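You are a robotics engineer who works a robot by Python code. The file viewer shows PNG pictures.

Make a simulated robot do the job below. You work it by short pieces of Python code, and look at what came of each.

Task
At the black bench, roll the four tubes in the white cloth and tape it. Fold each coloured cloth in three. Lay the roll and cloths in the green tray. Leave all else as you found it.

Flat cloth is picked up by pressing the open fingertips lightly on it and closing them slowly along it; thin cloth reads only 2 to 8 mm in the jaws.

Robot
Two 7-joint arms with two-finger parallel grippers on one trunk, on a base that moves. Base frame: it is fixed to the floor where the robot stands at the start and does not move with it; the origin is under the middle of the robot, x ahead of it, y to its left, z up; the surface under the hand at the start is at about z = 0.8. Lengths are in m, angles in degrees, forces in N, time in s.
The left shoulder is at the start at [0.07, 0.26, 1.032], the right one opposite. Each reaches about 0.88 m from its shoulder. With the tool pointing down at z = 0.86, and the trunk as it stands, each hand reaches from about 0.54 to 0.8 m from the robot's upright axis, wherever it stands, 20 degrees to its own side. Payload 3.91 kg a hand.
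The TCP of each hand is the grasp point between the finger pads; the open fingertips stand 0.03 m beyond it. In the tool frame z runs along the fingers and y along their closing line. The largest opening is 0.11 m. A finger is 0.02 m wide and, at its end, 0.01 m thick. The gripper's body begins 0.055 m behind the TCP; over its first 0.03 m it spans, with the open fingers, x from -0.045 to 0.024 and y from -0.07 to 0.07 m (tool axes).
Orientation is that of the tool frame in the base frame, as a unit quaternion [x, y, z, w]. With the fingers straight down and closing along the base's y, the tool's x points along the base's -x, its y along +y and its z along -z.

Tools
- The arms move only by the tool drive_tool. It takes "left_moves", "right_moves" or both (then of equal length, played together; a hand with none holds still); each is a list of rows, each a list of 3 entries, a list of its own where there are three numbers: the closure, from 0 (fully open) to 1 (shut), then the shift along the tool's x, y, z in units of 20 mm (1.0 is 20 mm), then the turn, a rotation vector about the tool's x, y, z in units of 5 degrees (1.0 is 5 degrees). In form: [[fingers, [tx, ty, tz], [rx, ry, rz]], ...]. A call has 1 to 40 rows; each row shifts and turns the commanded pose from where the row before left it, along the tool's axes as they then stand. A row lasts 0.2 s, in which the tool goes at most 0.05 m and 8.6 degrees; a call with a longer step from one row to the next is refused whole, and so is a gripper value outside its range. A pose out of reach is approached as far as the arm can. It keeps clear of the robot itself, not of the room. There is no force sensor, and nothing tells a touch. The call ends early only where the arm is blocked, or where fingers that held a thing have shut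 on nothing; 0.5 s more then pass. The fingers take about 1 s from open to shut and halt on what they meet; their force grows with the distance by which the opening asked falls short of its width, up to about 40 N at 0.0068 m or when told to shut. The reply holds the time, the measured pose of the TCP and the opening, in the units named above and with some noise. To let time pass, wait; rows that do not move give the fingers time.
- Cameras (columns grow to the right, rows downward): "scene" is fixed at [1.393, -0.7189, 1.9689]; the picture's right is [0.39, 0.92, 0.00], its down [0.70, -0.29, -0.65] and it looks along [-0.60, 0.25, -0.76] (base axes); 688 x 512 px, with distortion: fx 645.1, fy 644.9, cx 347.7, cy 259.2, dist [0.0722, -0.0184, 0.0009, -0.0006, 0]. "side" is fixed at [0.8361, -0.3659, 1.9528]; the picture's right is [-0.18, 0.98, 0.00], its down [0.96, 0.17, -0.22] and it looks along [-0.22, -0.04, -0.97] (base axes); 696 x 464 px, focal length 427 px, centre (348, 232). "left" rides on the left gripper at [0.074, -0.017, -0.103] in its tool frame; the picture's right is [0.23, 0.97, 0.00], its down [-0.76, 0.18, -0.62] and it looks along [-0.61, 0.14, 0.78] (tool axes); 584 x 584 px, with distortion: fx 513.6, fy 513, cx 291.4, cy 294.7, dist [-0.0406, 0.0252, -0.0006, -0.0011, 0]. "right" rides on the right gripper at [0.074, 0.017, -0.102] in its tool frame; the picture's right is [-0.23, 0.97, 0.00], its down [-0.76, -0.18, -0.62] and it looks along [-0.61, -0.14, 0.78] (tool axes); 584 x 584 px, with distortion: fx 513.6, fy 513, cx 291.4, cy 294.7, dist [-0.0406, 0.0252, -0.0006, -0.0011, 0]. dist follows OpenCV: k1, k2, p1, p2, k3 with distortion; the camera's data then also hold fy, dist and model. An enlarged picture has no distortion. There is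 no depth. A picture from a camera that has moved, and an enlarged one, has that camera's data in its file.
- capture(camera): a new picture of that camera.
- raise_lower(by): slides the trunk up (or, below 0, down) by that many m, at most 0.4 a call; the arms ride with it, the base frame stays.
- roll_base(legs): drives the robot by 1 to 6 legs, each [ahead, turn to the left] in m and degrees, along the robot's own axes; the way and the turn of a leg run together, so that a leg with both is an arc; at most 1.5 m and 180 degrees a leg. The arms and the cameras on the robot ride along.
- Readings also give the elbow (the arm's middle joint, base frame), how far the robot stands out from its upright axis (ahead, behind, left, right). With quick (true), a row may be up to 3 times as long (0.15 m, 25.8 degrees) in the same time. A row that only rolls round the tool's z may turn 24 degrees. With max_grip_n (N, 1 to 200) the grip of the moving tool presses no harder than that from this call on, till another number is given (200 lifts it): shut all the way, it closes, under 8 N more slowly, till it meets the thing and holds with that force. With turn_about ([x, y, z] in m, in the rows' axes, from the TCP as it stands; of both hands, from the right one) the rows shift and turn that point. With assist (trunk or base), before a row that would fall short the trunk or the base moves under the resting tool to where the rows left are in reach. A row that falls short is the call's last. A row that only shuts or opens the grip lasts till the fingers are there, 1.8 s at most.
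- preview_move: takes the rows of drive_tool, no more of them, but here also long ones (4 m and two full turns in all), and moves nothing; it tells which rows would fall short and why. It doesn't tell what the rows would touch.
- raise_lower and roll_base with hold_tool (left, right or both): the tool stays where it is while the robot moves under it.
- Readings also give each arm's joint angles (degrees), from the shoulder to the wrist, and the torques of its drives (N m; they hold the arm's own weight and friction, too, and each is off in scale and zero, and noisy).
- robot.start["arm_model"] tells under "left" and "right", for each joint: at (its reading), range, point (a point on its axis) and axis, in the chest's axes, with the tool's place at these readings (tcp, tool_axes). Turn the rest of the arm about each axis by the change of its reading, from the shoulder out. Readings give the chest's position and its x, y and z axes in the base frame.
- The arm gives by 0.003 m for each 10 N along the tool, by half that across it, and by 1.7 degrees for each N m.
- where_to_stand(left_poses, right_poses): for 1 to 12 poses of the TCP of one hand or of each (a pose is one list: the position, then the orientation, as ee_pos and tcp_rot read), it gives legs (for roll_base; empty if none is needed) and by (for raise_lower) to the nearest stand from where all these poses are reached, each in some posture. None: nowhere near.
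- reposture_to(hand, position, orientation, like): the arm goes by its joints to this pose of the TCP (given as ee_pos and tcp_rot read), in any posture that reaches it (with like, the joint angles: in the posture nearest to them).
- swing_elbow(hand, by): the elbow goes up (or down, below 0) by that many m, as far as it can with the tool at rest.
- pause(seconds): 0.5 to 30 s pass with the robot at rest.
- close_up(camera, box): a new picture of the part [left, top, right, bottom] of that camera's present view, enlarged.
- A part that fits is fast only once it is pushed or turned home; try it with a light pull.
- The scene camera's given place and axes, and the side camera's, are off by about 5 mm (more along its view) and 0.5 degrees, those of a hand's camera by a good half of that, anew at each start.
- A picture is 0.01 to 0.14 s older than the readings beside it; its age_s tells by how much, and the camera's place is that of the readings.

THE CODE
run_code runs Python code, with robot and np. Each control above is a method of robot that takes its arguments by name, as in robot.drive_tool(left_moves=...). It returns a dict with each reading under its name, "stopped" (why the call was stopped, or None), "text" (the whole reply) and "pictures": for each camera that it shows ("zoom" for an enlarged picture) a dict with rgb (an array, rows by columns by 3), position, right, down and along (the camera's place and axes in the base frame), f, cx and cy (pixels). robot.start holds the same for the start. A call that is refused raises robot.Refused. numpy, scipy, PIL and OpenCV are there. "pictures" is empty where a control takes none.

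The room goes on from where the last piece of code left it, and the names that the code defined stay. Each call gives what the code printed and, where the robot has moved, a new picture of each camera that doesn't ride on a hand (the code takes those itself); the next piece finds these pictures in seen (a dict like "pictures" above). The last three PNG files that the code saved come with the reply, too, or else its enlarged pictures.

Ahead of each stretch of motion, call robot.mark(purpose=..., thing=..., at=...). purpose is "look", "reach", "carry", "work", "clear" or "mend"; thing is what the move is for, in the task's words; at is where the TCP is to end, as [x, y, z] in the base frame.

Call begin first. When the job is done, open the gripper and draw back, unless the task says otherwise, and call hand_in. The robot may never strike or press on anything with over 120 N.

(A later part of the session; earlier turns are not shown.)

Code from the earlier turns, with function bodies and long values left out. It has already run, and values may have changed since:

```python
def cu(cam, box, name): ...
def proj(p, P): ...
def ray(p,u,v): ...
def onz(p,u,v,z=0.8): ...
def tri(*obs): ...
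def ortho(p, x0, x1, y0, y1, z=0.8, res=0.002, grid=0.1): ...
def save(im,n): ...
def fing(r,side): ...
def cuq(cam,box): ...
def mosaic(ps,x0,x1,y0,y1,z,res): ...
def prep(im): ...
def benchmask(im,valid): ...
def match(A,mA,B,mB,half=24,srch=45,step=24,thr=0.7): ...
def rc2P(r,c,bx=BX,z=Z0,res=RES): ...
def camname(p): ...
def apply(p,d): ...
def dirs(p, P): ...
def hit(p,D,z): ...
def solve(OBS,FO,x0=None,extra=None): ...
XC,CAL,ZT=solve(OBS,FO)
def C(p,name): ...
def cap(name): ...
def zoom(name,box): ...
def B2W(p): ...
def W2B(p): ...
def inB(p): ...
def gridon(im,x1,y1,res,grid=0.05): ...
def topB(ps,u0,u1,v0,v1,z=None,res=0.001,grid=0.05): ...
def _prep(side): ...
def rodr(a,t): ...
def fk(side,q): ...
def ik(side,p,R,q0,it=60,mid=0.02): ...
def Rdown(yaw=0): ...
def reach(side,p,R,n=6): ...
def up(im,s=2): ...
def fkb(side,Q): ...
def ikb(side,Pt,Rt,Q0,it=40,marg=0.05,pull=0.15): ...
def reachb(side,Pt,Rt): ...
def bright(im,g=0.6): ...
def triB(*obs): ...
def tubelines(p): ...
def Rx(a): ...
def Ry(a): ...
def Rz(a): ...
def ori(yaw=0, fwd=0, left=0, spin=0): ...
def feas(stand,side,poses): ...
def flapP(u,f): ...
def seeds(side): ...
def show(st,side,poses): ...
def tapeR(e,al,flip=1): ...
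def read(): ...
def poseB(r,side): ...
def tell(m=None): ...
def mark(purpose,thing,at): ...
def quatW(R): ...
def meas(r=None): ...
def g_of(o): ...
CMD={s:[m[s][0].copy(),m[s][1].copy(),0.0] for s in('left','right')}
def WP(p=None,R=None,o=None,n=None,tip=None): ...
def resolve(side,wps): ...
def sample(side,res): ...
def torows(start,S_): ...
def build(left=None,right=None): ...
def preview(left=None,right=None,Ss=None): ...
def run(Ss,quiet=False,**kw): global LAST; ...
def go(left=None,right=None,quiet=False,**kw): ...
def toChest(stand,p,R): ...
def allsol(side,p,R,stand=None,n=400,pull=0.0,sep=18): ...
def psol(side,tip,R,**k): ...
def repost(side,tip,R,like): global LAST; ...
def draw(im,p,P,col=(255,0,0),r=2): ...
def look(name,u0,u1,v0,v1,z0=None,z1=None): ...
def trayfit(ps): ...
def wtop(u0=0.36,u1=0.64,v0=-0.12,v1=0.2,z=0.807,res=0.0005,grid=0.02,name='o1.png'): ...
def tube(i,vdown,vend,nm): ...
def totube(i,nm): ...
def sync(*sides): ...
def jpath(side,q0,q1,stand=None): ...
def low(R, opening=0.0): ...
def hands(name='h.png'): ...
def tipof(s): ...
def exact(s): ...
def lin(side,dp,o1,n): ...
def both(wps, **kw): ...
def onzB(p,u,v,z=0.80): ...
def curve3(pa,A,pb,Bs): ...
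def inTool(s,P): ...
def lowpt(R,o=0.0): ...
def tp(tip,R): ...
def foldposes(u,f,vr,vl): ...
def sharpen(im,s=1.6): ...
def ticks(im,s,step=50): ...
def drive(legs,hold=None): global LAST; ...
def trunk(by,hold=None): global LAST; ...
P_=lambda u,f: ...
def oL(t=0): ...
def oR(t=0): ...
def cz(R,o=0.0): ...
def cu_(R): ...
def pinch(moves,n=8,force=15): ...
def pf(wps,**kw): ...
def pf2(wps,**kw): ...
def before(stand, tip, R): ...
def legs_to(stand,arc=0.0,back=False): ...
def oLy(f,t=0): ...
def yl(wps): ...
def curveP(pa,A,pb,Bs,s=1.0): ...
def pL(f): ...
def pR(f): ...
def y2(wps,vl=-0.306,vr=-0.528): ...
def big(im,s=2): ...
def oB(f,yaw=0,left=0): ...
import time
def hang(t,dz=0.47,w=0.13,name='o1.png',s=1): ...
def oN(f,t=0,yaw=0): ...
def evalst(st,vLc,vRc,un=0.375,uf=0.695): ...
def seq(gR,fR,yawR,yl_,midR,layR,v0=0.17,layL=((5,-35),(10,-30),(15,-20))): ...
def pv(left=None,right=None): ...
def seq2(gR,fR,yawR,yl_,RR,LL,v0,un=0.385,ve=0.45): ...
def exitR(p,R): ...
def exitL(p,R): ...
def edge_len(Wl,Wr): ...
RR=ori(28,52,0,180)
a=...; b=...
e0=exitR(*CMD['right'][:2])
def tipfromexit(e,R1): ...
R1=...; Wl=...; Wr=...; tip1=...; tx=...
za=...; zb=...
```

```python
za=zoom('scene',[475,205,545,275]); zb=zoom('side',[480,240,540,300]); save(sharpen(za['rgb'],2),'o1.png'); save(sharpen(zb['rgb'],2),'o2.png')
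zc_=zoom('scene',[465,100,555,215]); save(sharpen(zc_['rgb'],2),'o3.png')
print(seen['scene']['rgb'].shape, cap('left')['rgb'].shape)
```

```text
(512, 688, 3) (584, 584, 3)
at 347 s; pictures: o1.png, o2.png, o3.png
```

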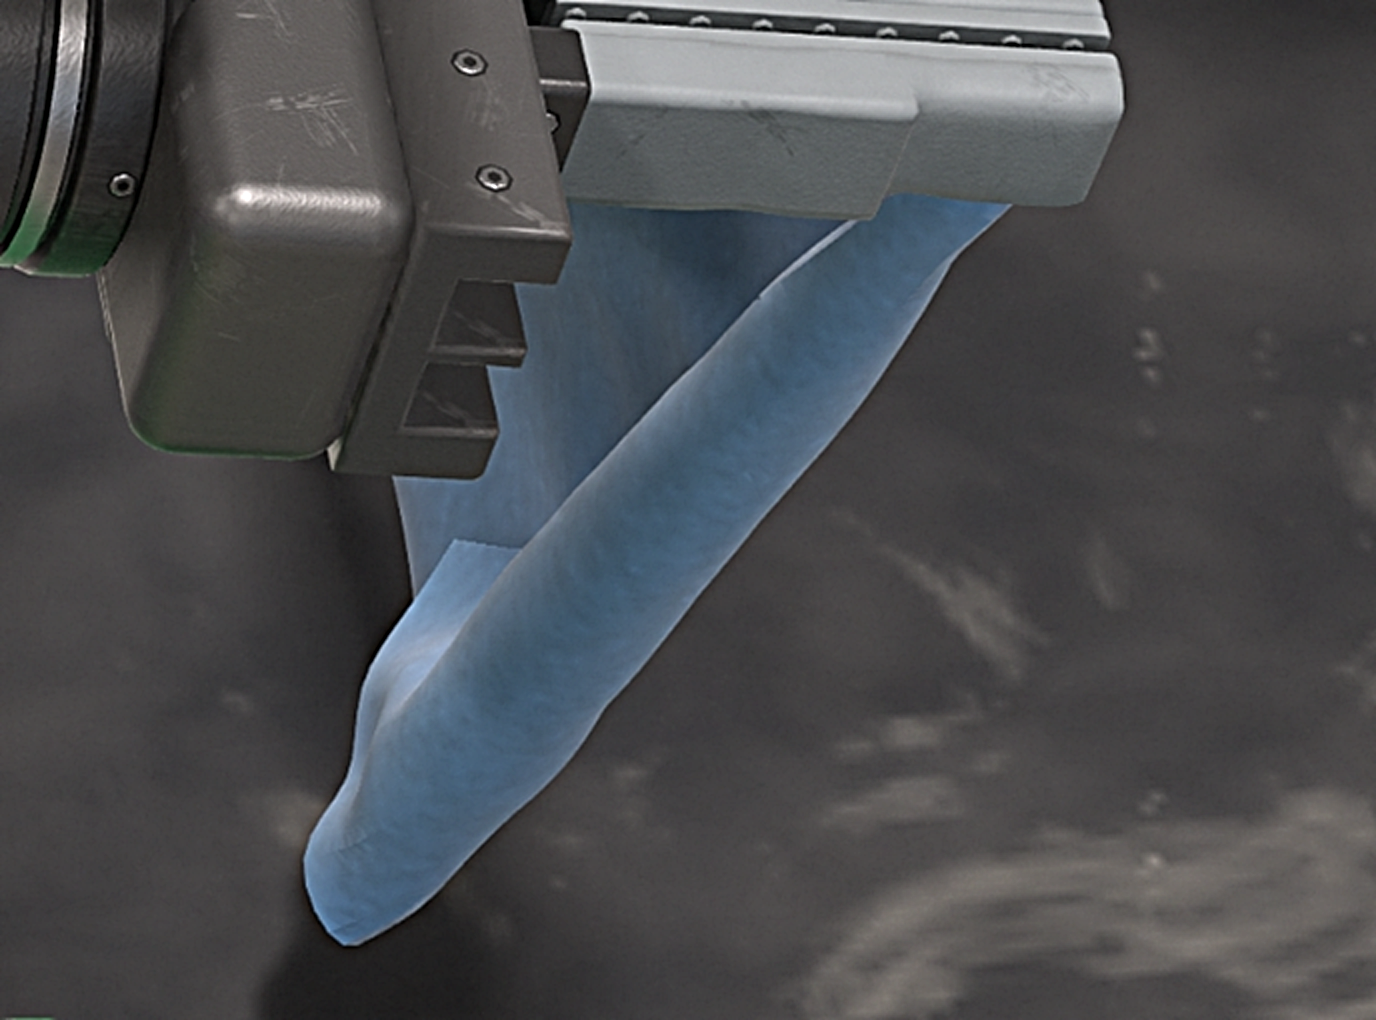

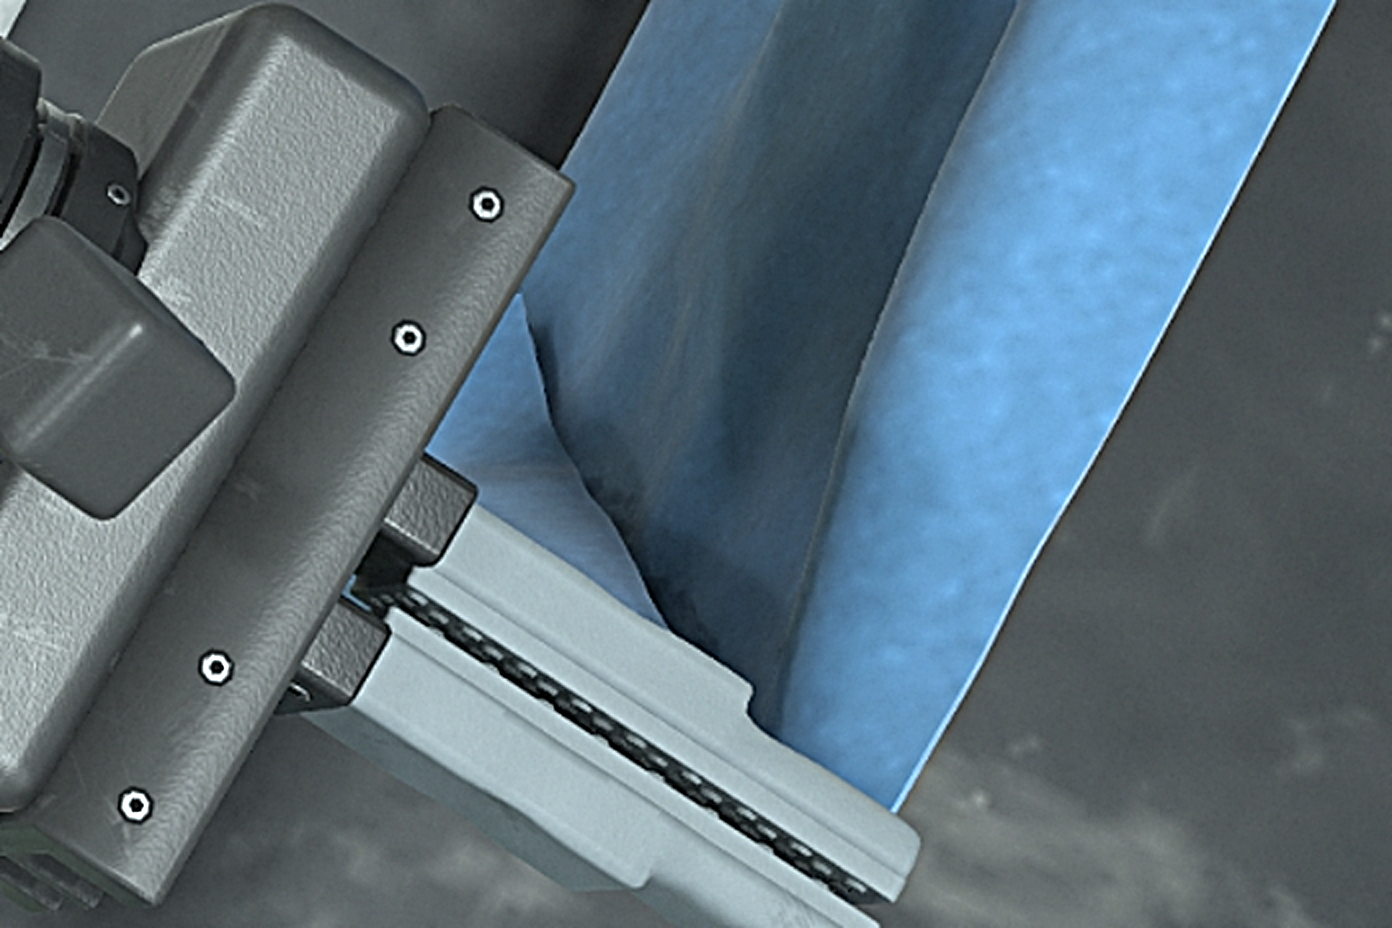

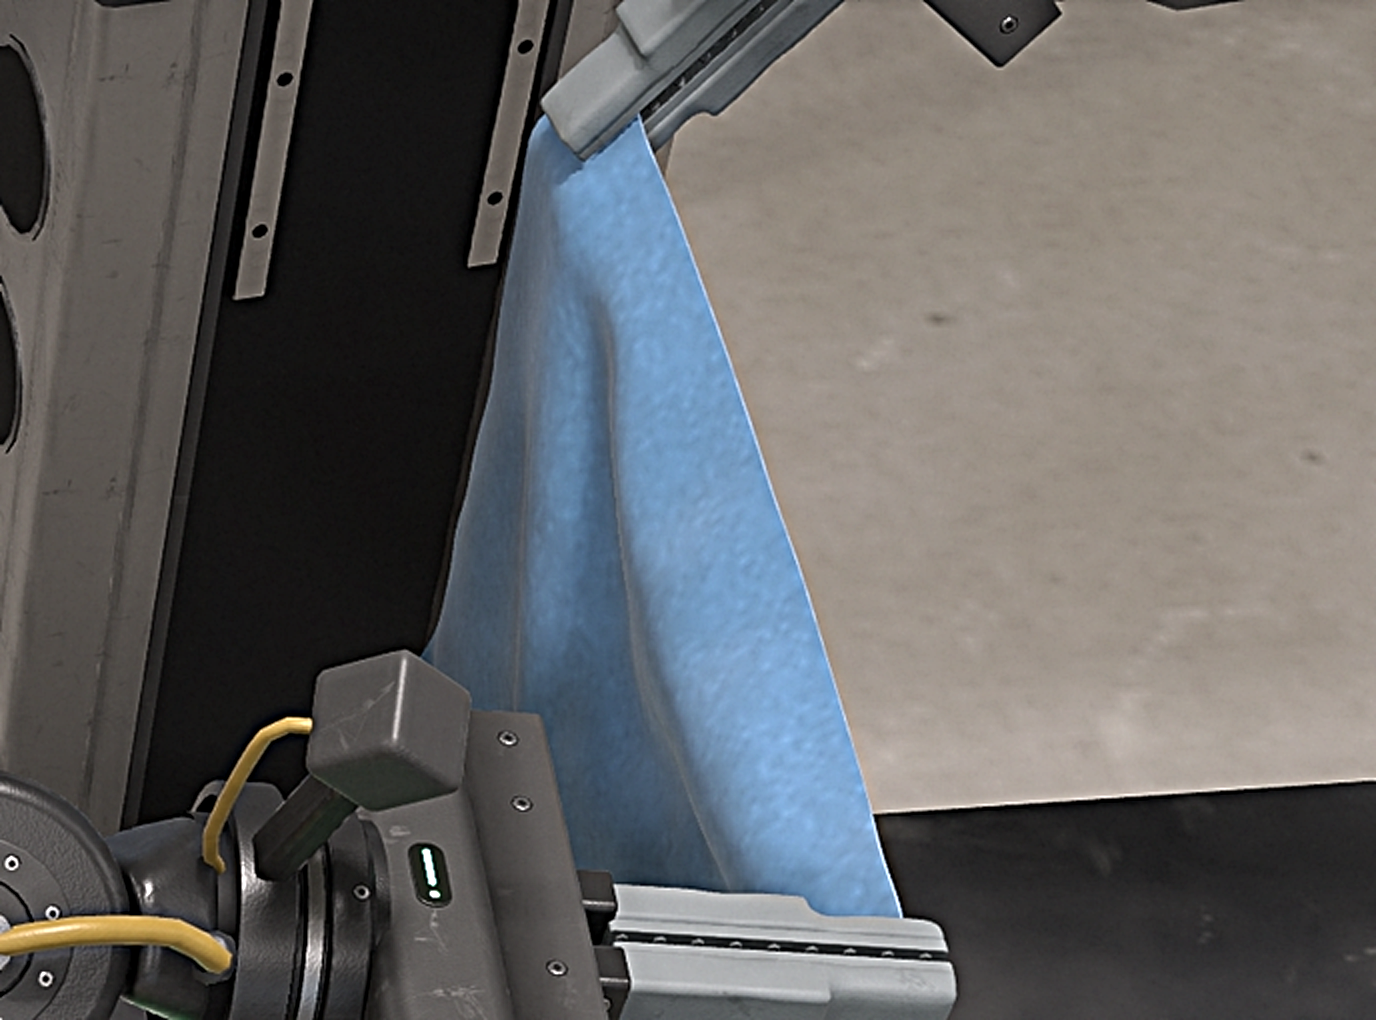

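```python
print('C',triB((za,456/2,540/2),(zb,521/2,295/2)))
zs=zoom('side',[500,160,600,310]); hl=cap('left'); hr=cap('right')
save(big(zs['rgb']),'o1.png'); save(np.hstack([hl['rgb'],hr['rgb']]),'o2.png')
tell()
# top edge on the plane v = const, from the scene picture
def onv(p,x,y,v):
    A_=onzB(p,x,y,0.8); B_=onzB(p,x,y,1.2); k=(v-A_[1])/(B_[1]-A_[1]); return A_+k*(B_-A_)
for px in [(640,118),(700,280),(760,450),(820,620),(870,800),(900,915)]: print(px,onv(zc_,px[0]/2,px[1]/2,0.197))
```

```text
C (array([0.5721, 0.1694, 0.8607]), [0.0001, 0.0001])
left tcp [0.3834 0.2054 1.0973] tip [0.3859 0.1854 1.0751] z [ 0.09 -0.67 -0.74] y [-0.   -0.74  0.67] open 0.0019 q [ 61.   9. -91. 131. -58. -42.   3.]
right tcp [0.6915 0.157  1.0824] tip [0.6943 0.1867 1.0797] z [ 0.09  0.99 -0.09] y [ 1.   -0.09 -0.  ] open 0.0019 q [  42.   42.  -61.   78.  -26.   41. -140.]
stand [0.108 0.26  6.781 1.426] t 344.7
(640, 118) [0.394  0.197  1.0886]
(700, 280) [0.4546 0.197  1.0851]
(760, 450) [0.5133 0.197  1.0803]
(820, 620) [0.5693 0.197  1.0757]
(870, 800) [0.6192 0.197  1.0651]
(900, 915) [0.6493 0.197  1.0576]
at 347 s; pictures: o1.png, o2.png
```

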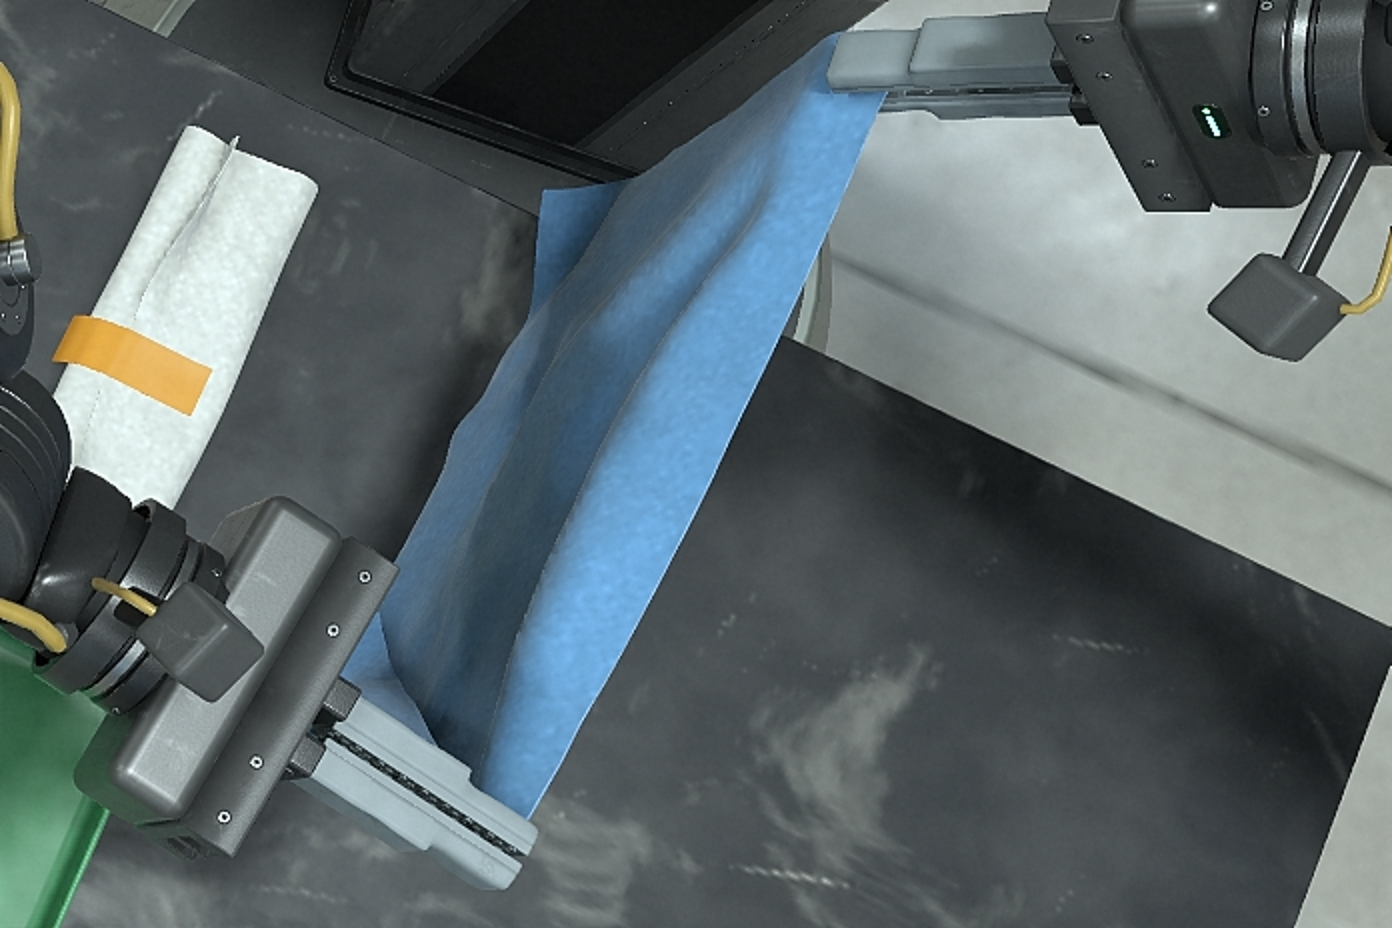

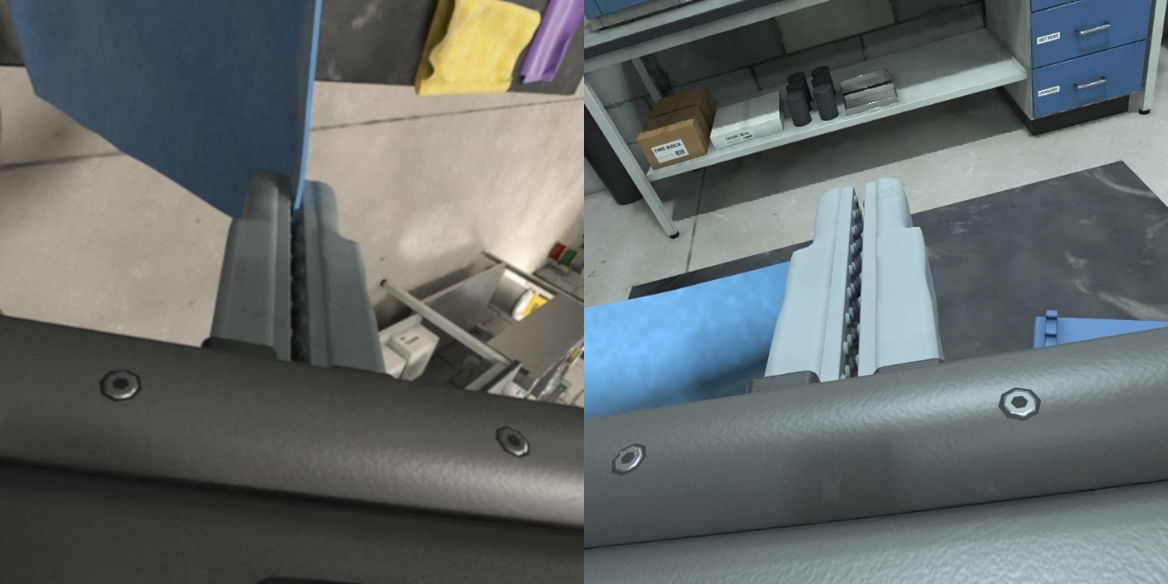

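```python
def mk(vend):
    Wl=[WP(tip=(0.383,0.25,1.005),R=oN(6,-42),n=4),WP(tip=(0.378,0.355,0.915),R=oN(10,-38),n=6),WP(tip=(0.376,vend-0.022,0.845),R=oN(14,-28),n=5),WP(tip=(0.376,vend,0.815),R=oN(15,-22),n=3)]
    Wr=[WP(tip=(0.693,0.253,1.012),R=ori(78,76,0,180),n=4),WP(tip=(0.689,0.36,0.925),R=ori(68,62,0,180),n=6),WP(tip=(0.688,vend-0.015,0.856),R=ori(58,54,0,180),n=5),WP(tip=(0.688,vend+0.008,0.826),R=ori(55,50,0,180),n=3)]
    return Wl,Wr
for vend in (0.455,0.445,0.435):
    Wl,Wr=mk(vend); tx=pv(Wl,Wr); print(vend,tx[:200],edge_len(Wl,Wr).round(3))
    if 'every row' in tx: break
if 'every row' in tx:
    mark('carry','blue cloth',(0.37,vend+0.011,0.842))
    go(Wl,Wr); time.sleep(1.5)
    a,b=wtop(0.32,0.76,0.14,0.52,z=0.802,res=0.0006); save(big(a['rgb']),'o2.png'); hands('o3.png')
```

```text
0.455 every row is in reach [0.299 0.299 0.3   0.3   0.3   0.3   0.3   0.299 0.299 0.299 0.299 0.299
 0.299 0.299 0.299 0.299 0.299 0.299]
left tip [0.3756 0.456  0.8145] err mm [-0.4  1.  -0.5] deg 0.1 open 0.0019 q [ 25.  46. -90. 110. -14. -40. -78.] tq [12.2  6.3  0.4  7.3  0.2  0.4 -0.2]
right tip [0.6882 0.4636 0.8262] err mm [0.1 0.5 0.1] deg 0.3 open 0.0019 q [  38.   -8.  -72.   34.   -8.   -9. -141.] tq [16.5 -6.1  3.2  4.7  1.1  0.6 -0. ]
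at 351 s; pictures: scene, side, o1.png, o2.png, o3.png
```

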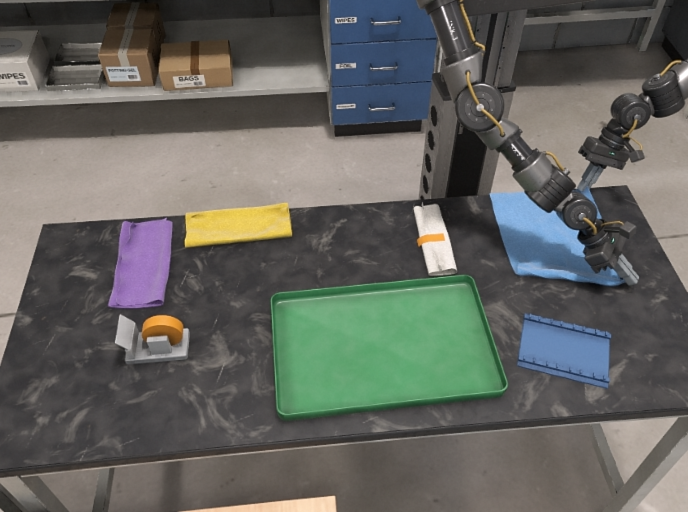

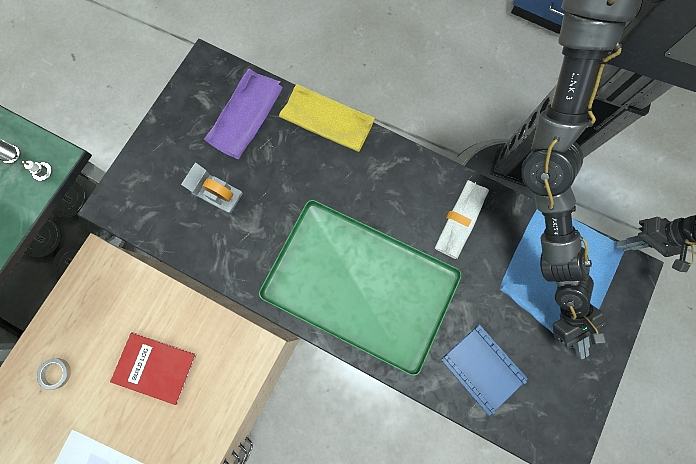

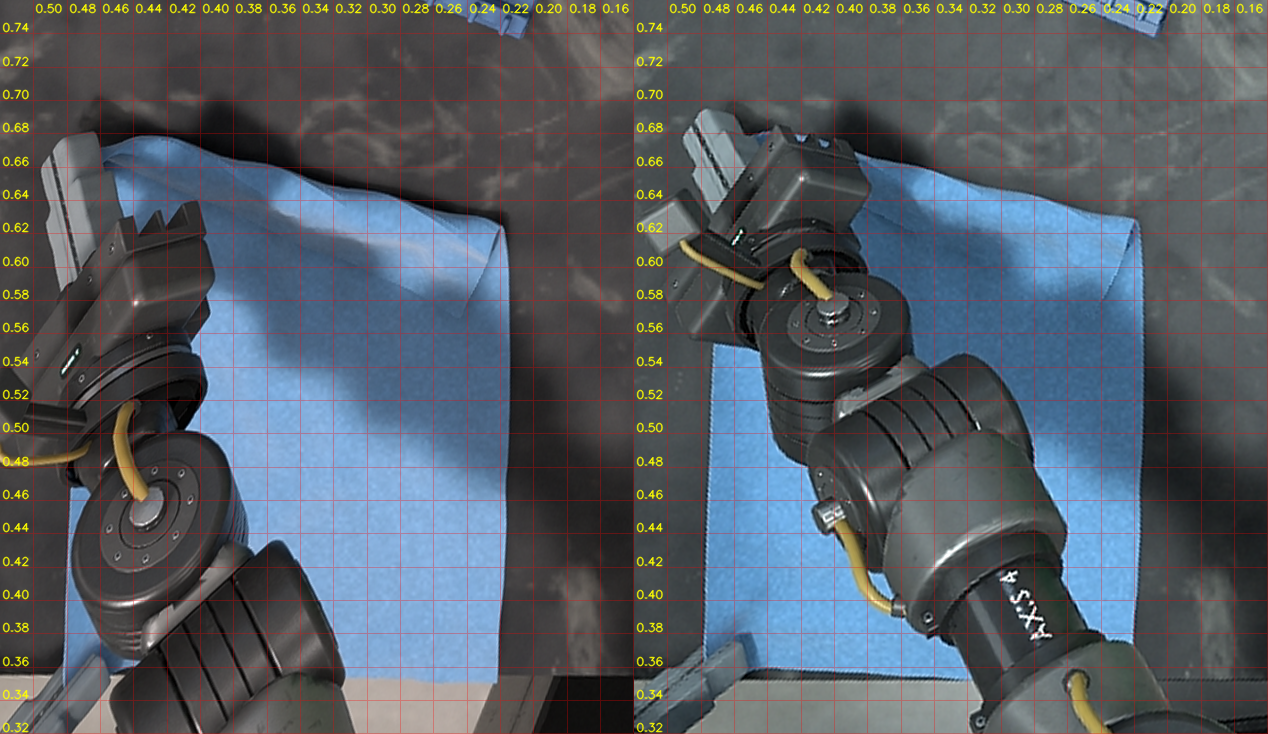

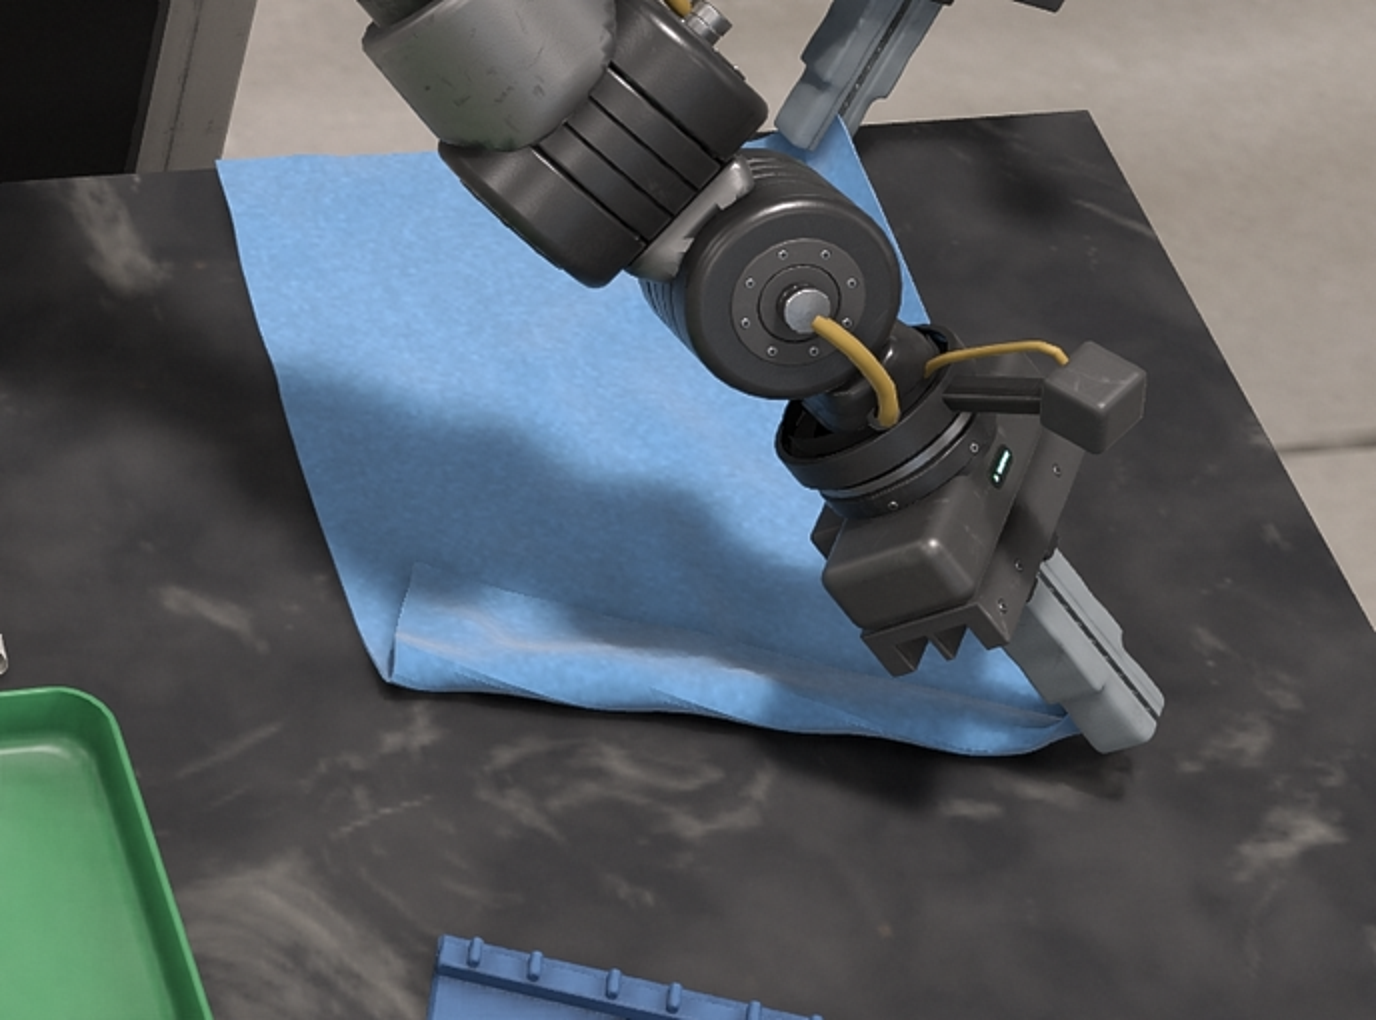

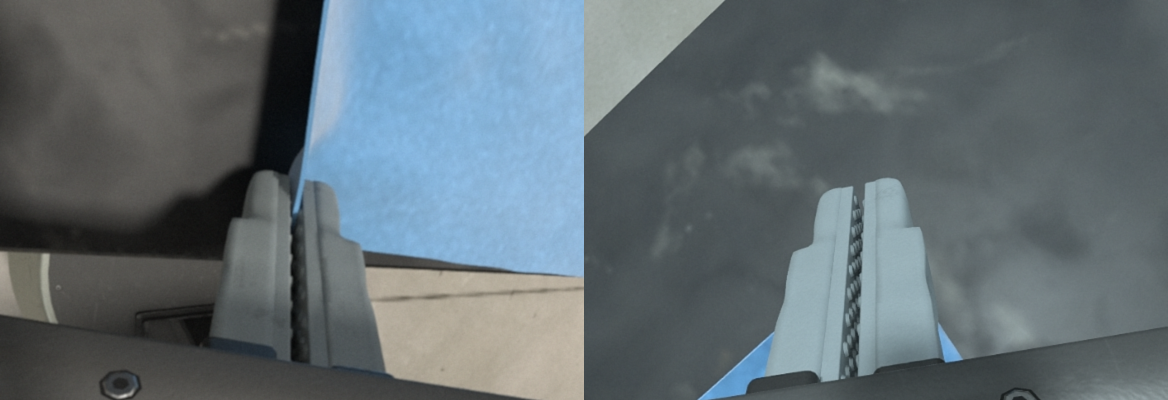

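```python
Wl=[WP(tip=(0.376,0.458,0.816),o=0.022,n=3),WP(n=1),WP(tip=(0.38,0.478,0.86),R=oN(15,-20),o=0.034,n=3),WP(tip=(0.47,0.50,0.90),R=oN(15,-10),n=5),WP(tip=(0.655,0.465,0.885),R=oN(15,0),n=7)]
Wr=[WP(tip=(0.688,0.463,0.824),o=0.024,n=3),WP(n=1),WP(tip=(0.688,0.45,0.865),R=ori(48,46,0,180),o=0.034,n=3),WP(tip=(0.64,0.33,0.90),R=ori(22,28,0,180),n=5),WP(tip=(0.585,0.25,0.885),R=oB(12),n=7)]
tx=pv(Wl,Wr); print(tx)
if 'every row' in tx:
    Ss=build(Wl,Wr)
    mark('clear','blue cloth',(0.372,0.488,0.887)); ok=run({s:x[:7] for s,x in Ss.items()},quiet=True)
    mark('reach','blue cloth',(0.647,0.465,0.914)); ok=ok and run({s:x[7:] for s,x in Ss.items()})
    a,b=wtop(0.32,0.76,0.14,0.52,z=0.802,res=0.0006); hl,hr=cap('left'),cap('right'); save(big(hl['rgb'][:400]),'o2.png'); save(big(hr['rgb'][:400]),'o3.png')
```

```text
every row is in reach
left tip [0.6552 0.4656 0.8842] err mm [ 0.3  0.7 -0.8] deg 0.4 open 0.0346 q [ 59.  19. -88.  74. -60. -35. -53.] tq [25.6 -0.2  2.9  4.2  0.1 -0.  -0.3]
right tip [0.5853 0.2503 0.8848] err mm [ 0.2  0.4 -0.2] deg 0.3 open 0.0342 q [  13.   -1.  -30.   92.  -23.  -94. -120.] tq [11.9 -4.   1.4  6.5  0.1  0.1 -0.1]
at 357 s; pictures: scene, side, o1.png, o2.png, o3.png
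```

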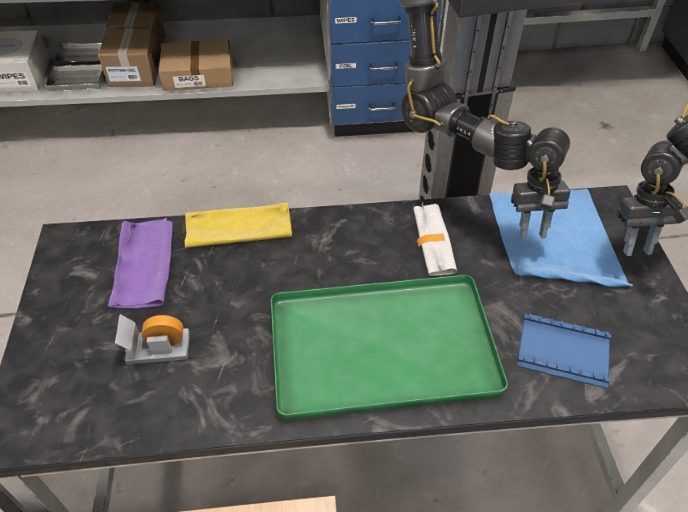

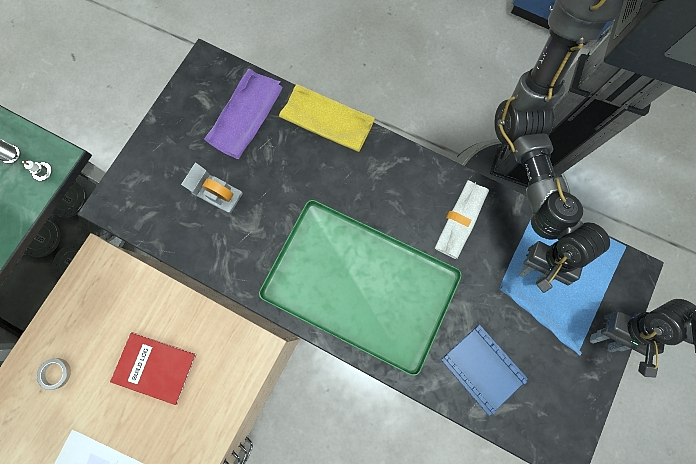

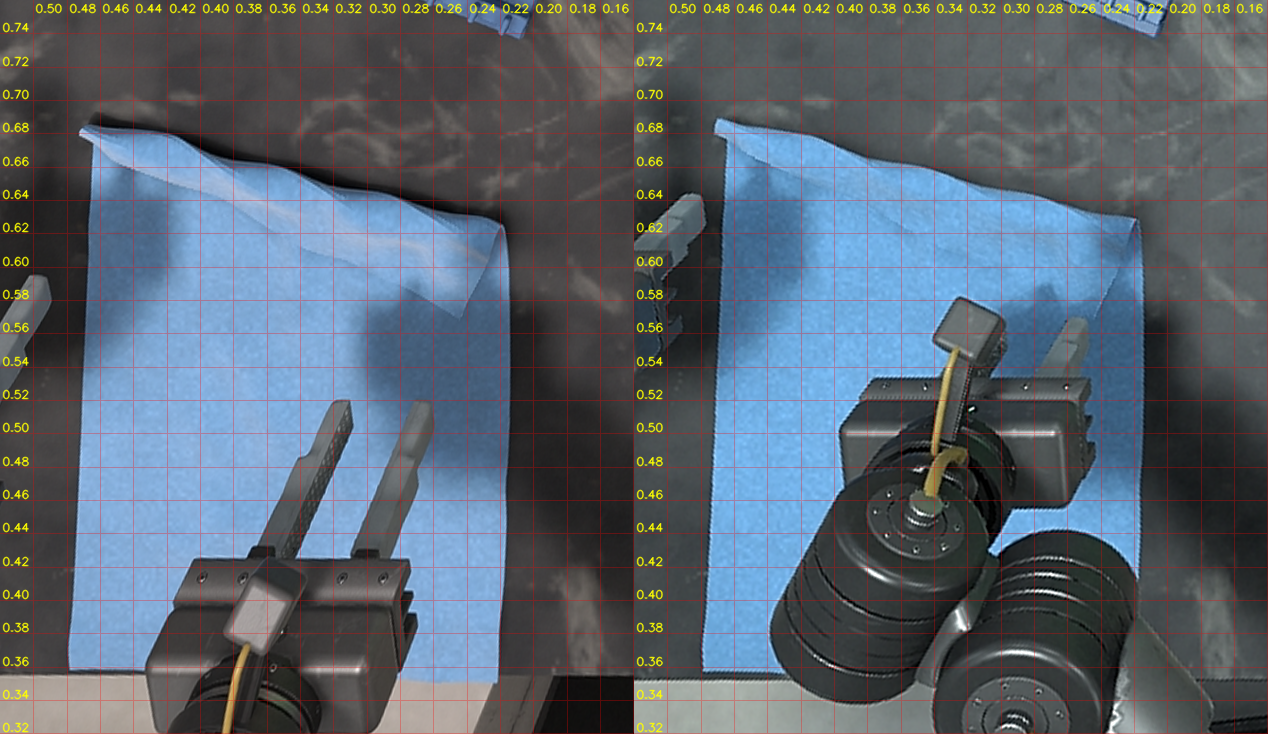

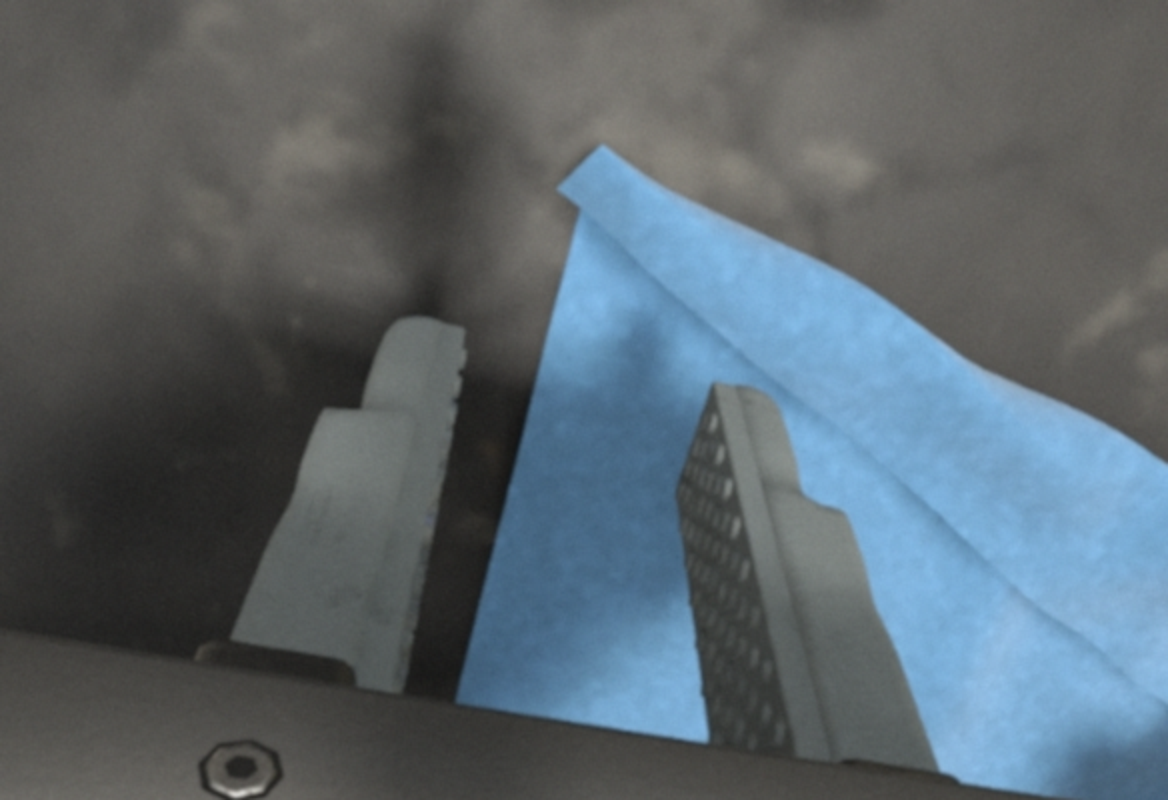

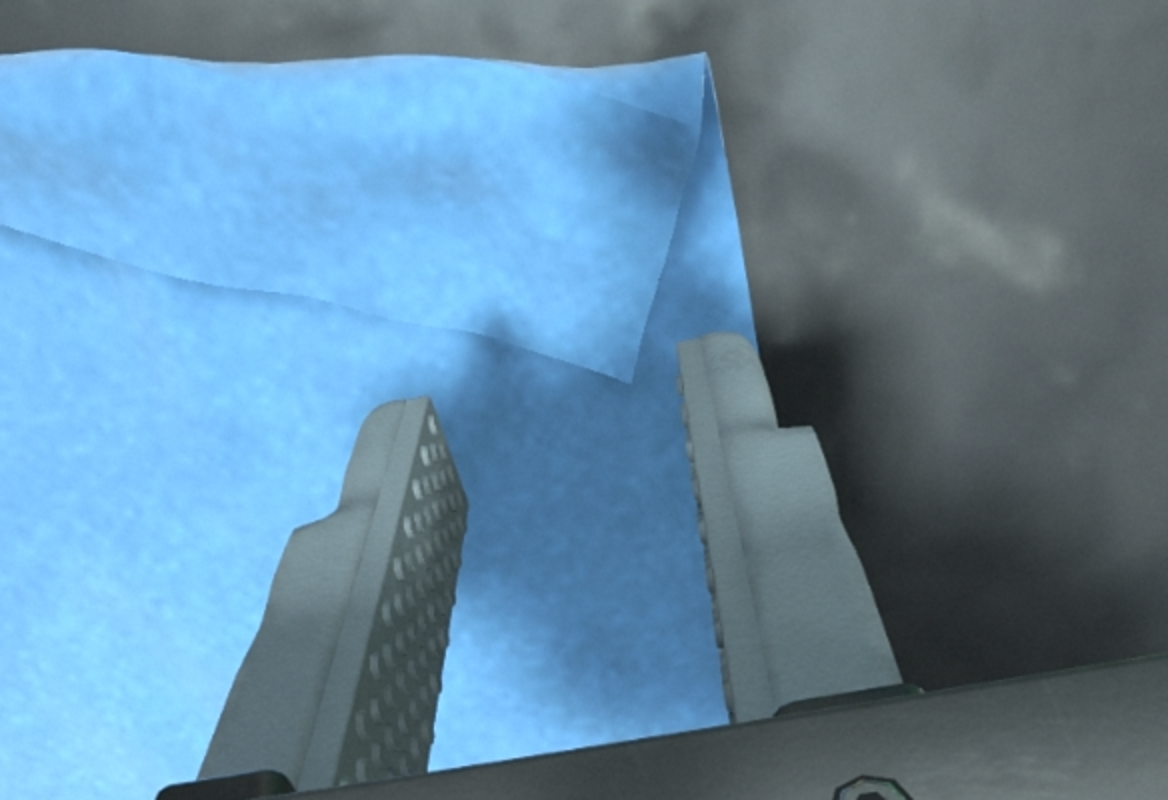

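```python
zr=zoom('right',[250,10,400,210]); zs_=look('scene',0.56,0.635,0.21,0.28,ZT,ZT+0.01); zd_=look('side',0.56,0.635,0.21,0.28,ZT,ZT+0.01)
save(sharpen(zr['rgb'],2),'o1.png'); save(sharpen(zs_['rgb'],2),'o2.png'); save(sharpen(zd_['rgb'],2),'o3.png')
```

```text
at 357 s; pictures: o1.png, o2.png, o3.png
```

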